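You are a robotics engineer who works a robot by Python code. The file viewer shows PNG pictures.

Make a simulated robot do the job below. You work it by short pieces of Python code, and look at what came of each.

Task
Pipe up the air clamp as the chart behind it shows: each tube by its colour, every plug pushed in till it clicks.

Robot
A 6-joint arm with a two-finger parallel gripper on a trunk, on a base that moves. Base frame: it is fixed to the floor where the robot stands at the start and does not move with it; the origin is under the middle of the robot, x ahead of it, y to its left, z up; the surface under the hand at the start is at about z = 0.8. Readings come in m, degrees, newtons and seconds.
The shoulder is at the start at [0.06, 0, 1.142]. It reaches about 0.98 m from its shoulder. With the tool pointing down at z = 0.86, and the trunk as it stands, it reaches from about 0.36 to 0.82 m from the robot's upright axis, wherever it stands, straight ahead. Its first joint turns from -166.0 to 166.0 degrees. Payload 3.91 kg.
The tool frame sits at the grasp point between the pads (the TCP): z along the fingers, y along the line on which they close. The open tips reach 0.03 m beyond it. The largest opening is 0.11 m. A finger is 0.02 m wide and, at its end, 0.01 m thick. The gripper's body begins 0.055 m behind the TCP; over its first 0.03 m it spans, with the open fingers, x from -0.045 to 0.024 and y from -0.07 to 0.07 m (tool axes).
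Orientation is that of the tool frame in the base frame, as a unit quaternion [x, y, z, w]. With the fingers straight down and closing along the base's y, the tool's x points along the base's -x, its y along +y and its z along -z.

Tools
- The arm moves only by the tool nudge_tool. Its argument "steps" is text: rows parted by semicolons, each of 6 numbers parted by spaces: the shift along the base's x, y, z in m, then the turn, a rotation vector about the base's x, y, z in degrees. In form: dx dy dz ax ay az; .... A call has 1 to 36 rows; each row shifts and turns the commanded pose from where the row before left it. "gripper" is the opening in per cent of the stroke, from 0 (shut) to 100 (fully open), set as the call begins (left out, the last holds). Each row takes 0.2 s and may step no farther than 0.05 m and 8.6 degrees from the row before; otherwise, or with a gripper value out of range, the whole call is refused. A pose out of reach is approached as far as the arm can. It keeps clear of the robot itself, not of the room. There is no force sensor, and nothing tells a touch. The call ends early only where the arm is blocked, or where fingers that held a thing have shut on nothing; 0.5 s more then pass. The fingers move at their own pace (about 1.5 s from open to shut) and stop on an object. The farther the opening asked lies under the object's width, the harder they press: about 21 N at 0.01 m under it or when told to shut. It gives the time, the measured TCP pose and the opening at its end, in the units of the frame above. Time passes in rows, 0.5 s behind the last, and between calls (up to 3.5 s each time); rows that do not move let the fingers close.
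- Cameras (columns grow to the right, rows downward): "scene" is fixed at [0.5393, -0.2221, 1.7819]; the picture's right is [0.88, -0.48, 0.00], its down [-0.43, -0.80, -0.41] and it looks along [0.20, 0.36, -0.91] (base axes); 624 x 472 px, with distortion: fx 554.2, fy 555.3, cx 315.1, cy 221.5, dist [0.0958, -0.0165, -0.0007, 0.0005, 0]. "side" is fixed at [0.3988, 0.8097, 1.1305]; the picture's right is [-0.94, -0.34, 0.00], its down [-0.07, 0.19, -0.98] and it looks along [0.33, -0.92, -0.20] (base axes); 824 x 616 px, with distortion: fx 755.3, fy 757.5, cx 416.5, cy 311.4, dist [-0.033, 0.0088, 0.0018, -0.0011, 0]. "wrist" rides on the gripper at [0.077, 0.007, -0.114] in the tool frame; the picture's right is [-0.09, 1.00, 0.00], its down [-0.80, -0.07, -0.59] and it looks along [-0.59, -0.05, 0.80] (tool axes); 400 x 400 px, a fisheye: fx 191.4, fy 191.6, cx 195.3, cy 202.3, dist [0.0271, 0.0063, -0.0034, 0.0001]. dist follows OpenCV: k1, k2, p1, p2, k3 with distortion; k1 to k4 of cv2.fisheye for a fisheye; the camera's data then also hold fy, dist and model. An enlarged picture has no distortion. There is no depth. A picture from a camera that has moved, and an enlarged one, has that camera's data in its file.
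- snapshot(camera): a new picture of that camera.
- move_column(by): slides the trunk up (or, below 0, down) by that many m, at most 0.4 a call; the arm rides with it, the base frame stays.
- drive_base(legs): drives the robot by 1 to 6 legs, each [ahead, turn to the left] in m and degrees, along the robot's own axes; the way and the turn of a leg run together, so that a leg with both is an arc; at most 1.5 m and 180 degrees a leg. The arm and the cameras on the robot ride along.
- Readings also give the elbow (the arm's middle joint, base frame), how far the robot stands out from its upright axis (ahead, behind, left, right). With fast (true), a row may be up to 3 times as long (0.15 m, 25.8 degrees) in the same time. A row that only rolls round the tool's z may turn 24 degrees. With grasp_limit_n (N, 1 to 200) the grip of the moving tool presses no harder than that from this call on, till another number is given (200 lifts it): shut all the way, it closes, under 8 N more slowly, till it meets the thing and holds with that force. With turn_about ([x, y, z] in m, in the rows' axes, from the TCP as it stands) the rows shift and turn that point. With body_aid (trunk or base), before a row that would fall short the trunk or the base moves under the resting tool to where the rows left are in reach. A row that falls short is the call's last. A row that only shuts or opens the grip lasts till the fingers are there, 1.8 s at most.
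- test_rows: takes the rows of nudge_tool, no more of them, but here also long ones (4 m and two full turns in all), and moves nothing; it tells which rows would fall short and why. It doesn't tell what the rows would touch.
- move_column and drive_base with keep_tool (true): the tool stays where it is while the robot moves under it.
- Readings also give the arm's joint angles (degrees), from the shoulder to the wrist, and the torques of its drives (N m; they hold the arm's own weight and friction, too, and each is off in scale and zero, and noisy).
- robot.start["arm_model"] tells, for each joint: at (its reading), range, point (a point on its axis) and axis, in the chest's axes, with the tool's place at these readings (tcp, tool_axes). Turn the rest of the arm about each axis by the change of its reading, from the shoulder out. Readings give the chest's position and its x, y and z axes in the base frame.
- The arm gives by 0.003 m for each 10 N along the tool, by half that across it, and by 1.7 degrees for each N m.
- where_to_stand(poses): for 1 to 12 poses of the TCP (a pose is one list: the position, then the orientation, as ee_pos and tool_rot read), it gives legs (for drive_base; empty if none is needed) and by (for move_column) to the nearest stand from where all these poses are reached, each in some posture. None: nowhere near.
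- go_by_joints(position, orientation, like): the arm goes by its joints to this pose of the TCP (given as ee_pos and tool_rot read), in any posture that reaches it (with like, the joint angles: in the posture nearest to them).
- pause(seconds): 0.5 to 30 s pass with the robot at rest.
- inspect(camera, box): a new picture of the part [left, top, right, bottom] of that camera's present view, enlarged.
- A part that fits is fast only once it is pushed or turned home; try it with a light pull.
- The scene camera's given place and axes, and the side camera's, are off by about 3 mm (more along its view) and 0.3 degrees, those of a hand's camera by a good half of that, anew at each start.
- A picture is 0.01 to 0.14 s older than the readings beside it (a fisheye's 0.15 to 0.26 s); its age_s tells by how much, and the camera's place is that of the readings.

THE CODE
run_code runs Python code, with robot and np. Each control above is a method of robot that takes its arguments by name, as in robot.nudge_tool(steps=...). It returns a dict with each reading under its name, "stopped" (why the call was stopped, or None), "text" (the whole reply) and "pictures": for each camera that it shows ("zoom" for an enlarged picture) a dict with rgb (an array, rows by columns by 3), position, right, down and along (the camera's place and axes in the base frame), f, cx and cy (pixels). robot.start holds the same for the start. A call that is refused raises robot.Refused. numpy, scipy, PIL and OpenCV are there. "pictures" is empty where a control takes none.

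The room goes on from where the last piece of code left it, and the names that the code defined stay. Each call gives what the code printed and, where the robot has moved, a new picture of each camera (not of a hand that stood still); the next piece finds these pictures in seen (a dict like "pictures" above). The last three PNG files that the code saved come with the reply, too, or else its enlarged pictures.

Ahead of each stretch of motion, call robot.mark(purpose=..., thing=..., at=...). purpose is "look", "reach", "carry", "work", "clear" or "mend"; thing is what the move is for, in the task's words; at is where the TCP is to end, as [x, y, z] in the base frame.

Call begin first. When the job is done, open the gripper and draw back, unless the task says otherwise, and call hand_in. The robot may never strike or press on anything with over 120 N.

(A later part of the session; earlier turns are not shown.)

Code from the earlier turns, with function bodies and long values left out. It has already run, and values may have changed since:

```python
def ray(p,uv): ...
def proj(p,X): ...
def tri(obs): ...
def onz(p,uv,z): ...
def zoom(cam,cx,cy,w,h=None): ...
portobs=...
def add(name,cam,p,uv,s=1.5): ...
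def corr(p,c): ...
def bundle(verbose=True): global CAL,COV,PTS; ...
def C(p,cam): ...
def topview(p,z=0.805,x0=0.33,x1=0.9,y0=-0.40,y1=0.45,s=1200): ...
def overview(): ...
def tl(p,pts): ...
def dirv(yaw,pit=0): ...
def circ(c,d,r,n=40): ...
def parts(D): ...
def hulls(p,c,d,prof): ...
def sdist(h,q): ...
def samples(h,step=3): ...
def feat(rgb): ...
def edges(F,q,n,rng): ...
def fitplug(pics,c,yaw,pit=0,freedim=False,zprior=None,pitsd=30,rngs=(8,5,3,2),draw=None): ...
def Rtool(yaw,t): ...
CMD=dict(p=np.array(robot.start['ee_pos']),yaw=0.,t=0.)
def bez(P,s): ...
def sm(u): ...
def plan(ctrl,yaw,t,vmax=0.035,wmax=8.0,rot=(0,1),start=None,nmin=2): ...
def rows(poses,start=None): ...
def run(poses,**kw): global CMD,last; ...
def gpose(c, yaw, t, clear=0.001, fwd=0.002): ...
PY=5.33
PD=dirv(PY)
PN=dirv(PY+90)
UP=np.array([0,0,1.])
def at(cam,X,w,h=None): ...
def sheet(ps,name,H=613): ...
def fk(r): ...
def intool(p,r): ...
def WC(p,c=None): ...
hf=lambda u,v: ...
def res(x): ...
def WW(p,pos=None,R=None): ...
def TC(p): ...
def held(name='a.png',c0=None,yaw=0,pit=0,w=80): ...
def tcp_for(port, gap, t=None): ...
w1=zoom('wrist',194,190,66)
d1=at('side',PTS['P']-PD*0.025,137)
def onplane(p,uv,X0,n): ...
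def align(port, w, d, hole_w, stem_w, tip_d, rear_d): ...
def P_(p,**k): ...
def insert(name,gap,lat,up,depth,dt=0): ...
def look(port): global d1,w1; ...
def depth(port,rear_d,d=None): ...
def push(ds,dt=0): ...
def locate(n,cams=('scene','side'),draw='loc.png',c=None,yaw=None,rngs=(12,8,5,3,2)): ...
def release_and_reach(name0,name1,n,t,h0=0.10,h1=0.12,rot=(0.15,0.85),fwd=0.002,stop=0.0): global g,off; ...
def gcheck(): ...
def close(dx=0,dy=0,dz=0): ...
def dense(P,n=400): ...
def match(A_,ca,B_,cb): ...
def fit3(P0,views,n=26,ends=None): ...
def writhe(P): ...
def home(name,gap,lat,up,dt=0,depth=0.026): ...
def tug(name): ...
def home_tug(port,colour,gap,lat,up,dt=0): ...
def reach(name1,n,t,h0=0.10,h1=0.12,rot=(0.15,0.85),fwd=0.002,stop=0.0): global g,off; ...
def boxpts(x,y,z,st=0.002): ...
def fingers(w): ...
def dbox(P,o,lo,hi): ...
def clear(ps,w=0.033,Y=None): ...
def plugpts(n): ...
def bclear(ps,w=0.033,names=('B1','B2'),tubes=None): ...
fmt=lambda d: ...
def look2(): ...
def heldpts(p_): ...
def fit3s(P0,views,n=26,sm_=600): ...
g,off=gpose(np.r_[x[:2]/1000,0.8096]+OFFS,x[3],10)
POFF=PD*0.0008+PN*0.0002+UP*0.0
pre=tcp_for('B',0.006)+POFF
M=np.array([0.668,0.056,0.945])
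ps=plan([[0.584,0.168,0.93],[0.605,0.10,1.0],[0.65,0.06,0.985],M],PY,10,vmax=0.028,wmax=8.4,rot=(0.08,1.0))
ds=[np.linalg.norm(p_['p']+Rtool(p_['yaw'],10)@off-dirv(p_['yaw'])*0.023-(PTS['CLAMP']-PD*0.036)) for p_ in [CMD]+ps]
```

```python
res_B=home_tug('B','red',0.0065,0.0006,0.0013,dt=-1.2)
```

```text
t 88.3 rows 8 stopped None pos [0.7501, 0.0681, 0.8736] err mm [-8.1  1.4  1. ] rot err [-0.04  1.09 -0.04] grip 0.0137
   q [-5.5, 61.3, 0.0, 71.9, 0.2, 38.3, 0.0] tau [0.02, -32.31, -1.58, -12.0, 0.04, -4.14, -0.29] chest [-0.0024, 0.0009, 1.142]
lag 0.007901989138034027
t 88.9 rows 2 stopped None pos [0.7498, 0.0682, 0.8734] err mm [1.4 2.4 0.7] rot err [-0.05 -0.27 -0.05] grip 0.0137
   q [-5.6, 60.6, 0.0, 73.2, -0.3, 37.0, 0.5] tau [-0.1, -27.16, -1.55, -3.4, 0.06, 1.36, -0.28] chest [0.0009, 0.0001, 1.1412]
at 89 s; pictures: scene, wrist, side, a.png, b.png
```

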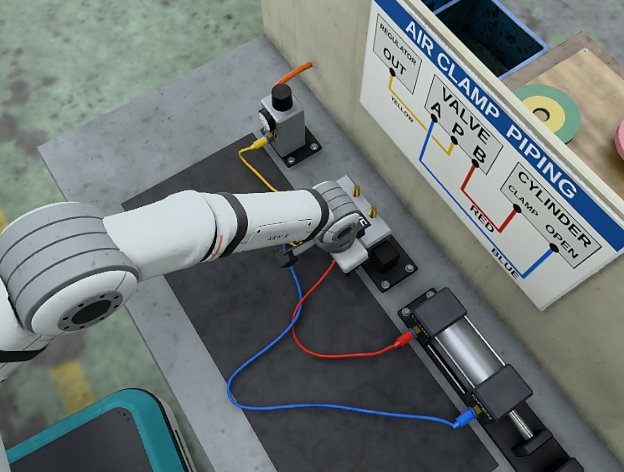

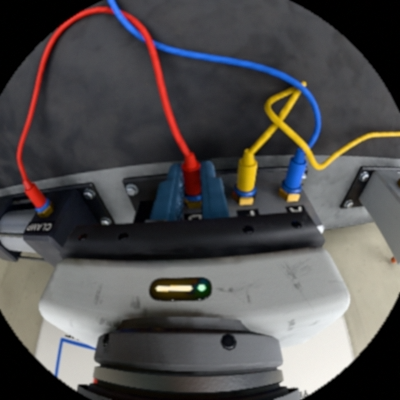

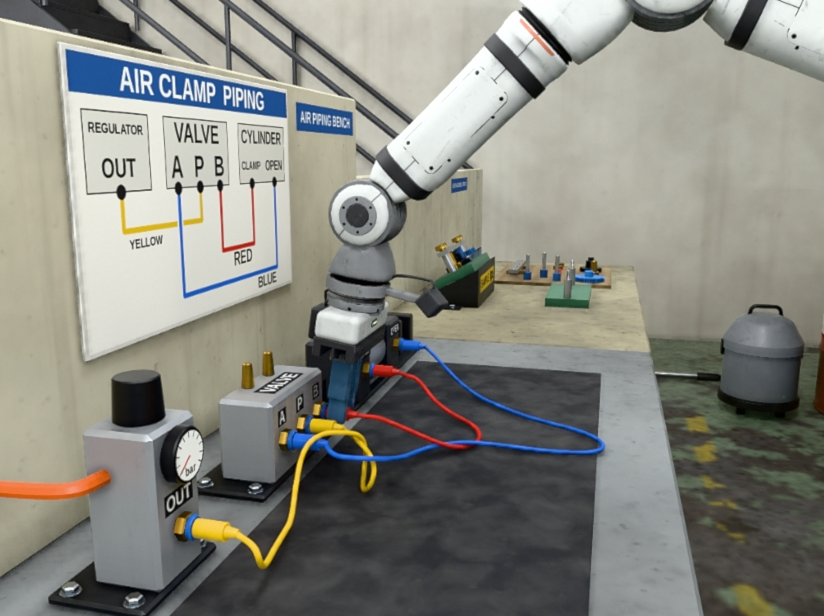

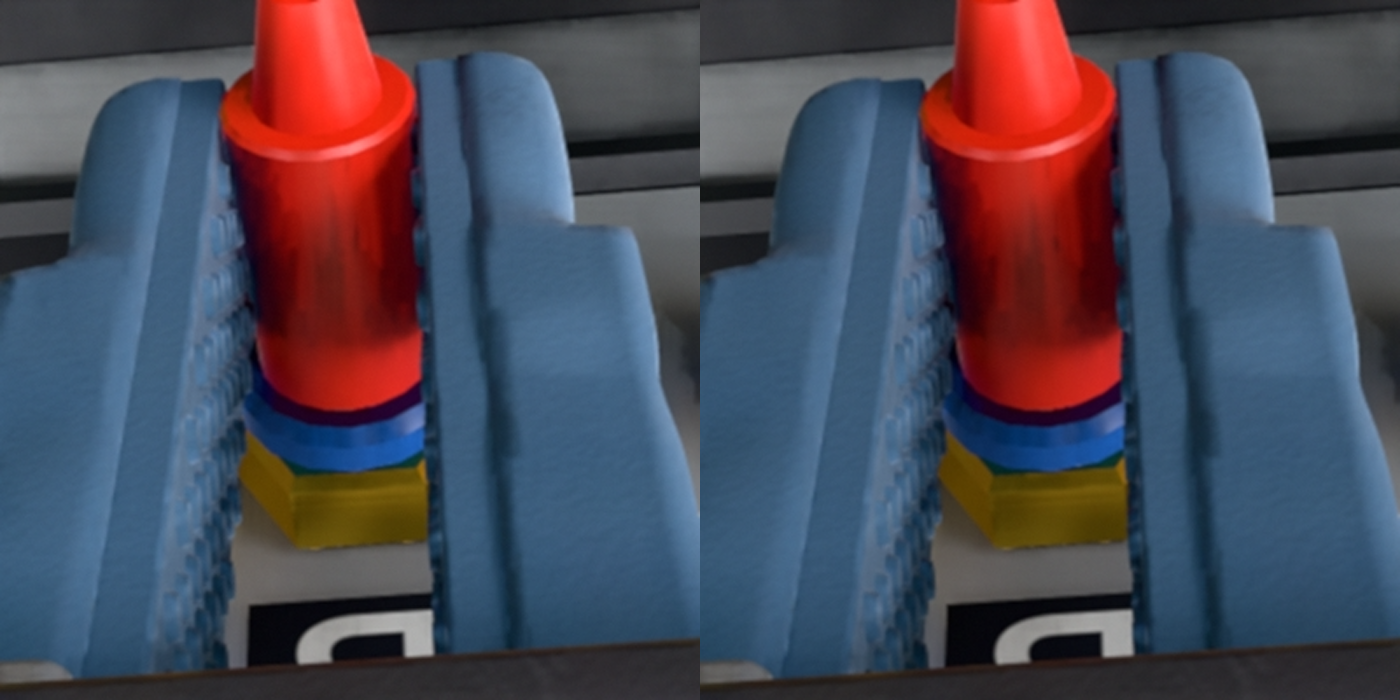

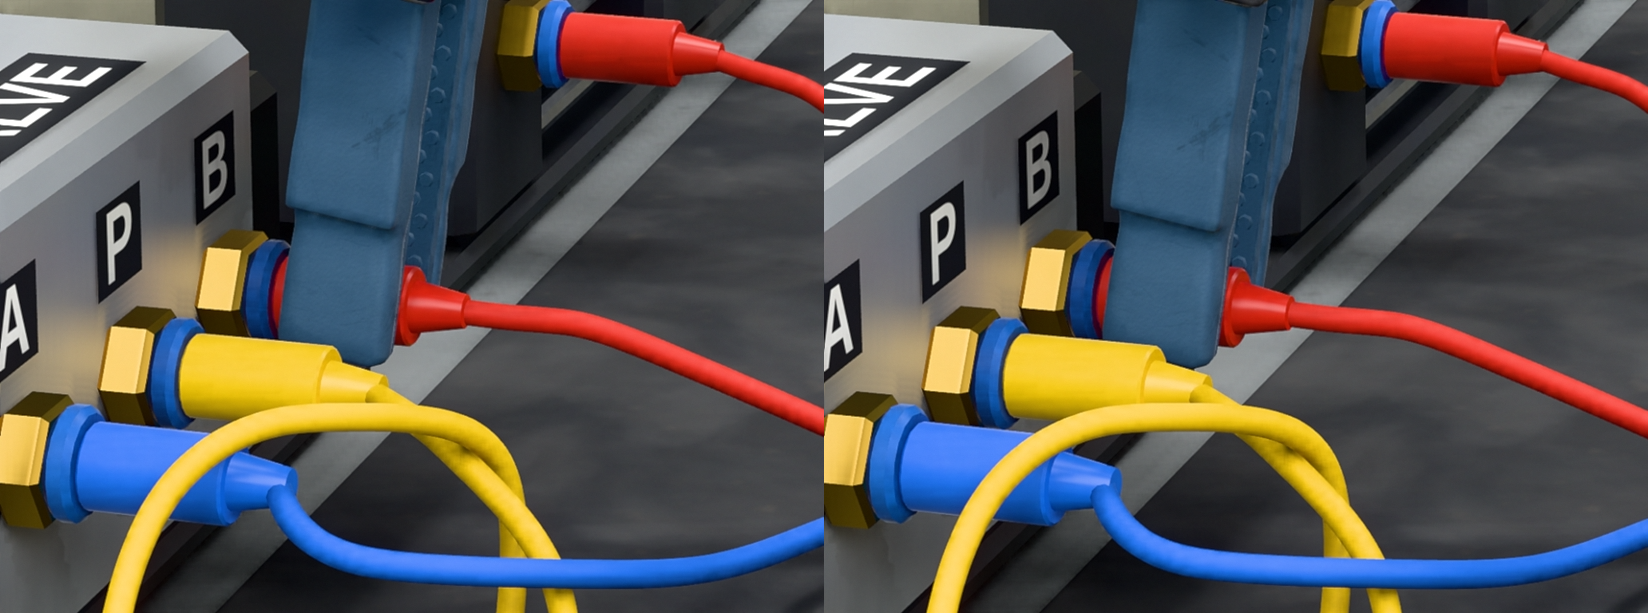

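```python
E=np.array([0.58,0.05,1.06]);robot.mark(purpose='clear',thing='red plug in valve port B',at=E.tolist())
run([dict(CMD)],gripper=27)
back=-Rtool(CMD['yaw'],CMD['t'])[:,2]
run(plan([CMD['p']+back*0.05],PY,CMD['t'],vmax=0.03))
run(plan([CMD['p']+back*0.07,E],PY,CMD['t'],vmax=0.045),gripper=100)
for n in portobs:
    c=PTS[n]-PD*0.013;ps_=[C(at(k_,c,{'scene':104,'side':137}[k_]),k_) for k_ in('scene','side')]
    x,e=fitplug(ps_,c,PY,rngs=(6,4,3,2));d=x[:3]/1000-PTS[n]
    print(n,'barrel front to collar %.1f mm, side %.1f, up %.1f, yaw %.1f pitch %.1f'%(-(d@PD+0.013)*1e3,d@PN*1e3,d[2]*1e3,x[3]-PY,x[4]),round(e,2))
sheet([zoom('side',270,470,240)],'a.png');sheet([zoom('side',370,385,160)],'b.png');sheet([zoom('scene',350,280,400)],'c.png',700)
```

```text
t 89.7 rows 1 stopped None pos [0.7476, 0.0671, 0.8733] err mm [-0.8  1.3  0.6] rot err [0.15 0.19 0.09] grip 0.0296
   q [-5.5, 60.5, 0.0, 73.3, 0.2, 37.5, 0.0] tau [-1.14, -28.68, -1.57, -5.57, 0.15, 0.14, -0.29] chest [0.0007, 0.0005, 1.142]
t 90.6 rows 2 stopped None pos [0.7406, 0.0664, 0.9229] err mm [-0.2  1.3  0.8] rot err [0.15 0.19 0.09] grip 0.0296
   q [-5.5, 54.8, 0.0, 76.3, 0.2, 40.2, 0.0] tau [-0.74, -28.21, -1.45, -5.3, 0.12, 0.16, -0.31] chest [0.0009, 0.0006, 1.142]
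t 92.5 rows 8 stopped None pos [0.5796, 0.0509, 1.0608] err mm [-0.4  0.9  0.8] rot err [ 0.17 -0.26  0.08] grip 0.1097
   q [-5.5, 24.0, 0.0, 109.8, 0.2, 37.2, 0.0] tau [-0.94, -18.17, -1.62, -5.44, 0.07, 0.1, -0.3] chest [0.0005, 0.0005, 1.142]
OUT barrel front to collar -0.2 mm, side 0.3, up 0.1, yaw -0.3 pitch -0.1 0.27
A barrel front to collar -0.2 mm, side 0.3, up -0.0, yaw 0.6 pitch 0.2 0.47
P barrel front to collar -0.3 mm, side 0.4, up 0.2, yaw -0.1 pitch -0.1 0.5
B barrel front to collar -0.3 mm, side 0.2, up -0.0, yaw 1.4 pitch 0.7 0.28
CLAMP barrel front to collar -0.4 mm, side 0.1, up 0.2, yaw -1.4 pitch 0.7 0.49
OPEN barrel front to collar -0.1 mm, side 0.1, up -0.0, yaw 0.9 pitch 1.7 0.49
at 92 s; pictures: scene, wrist, side, a.png, b.png, c.png
```

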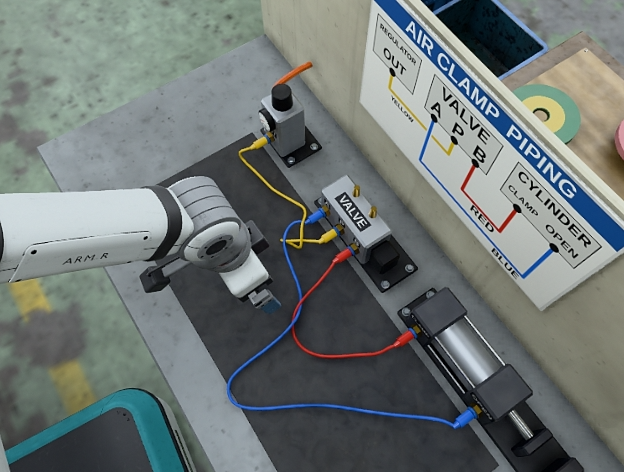

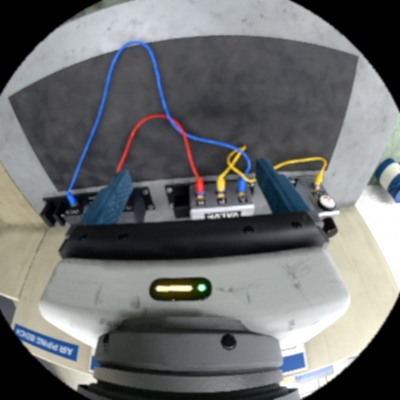

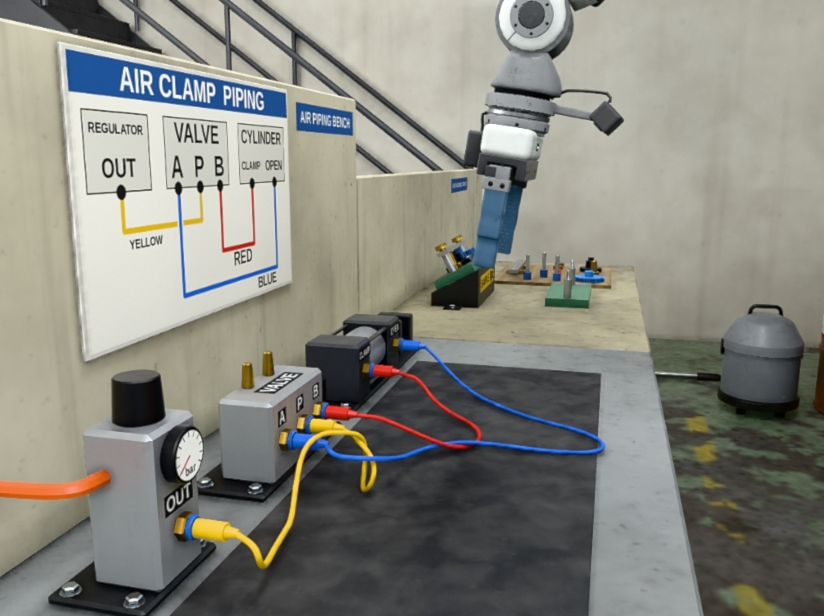

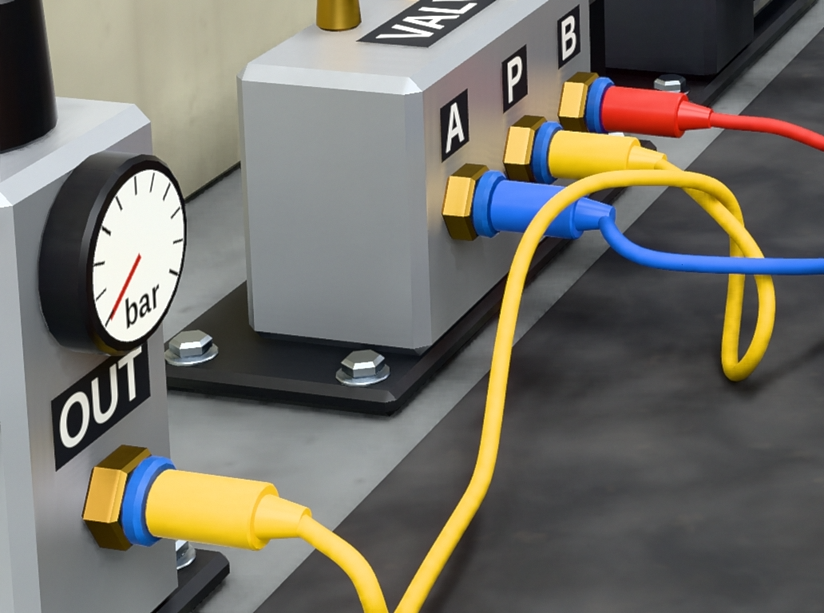

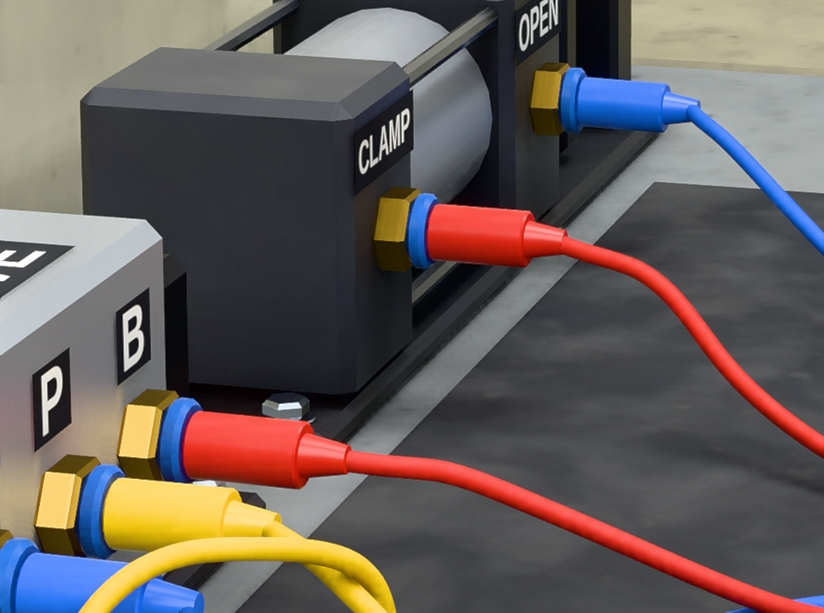

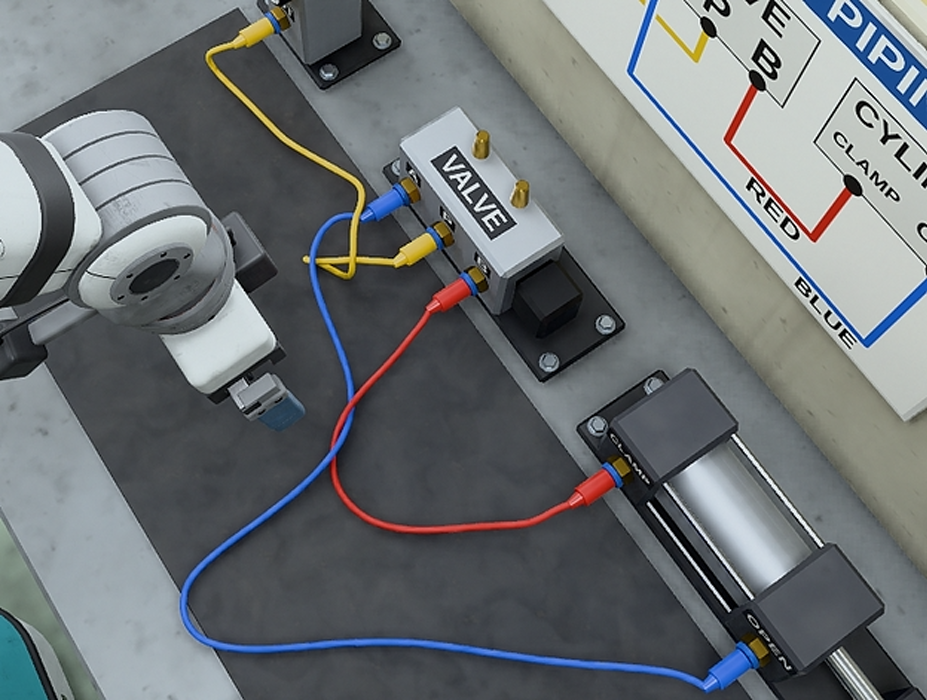

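Request:
hand_in()

```text
Handed in.
```

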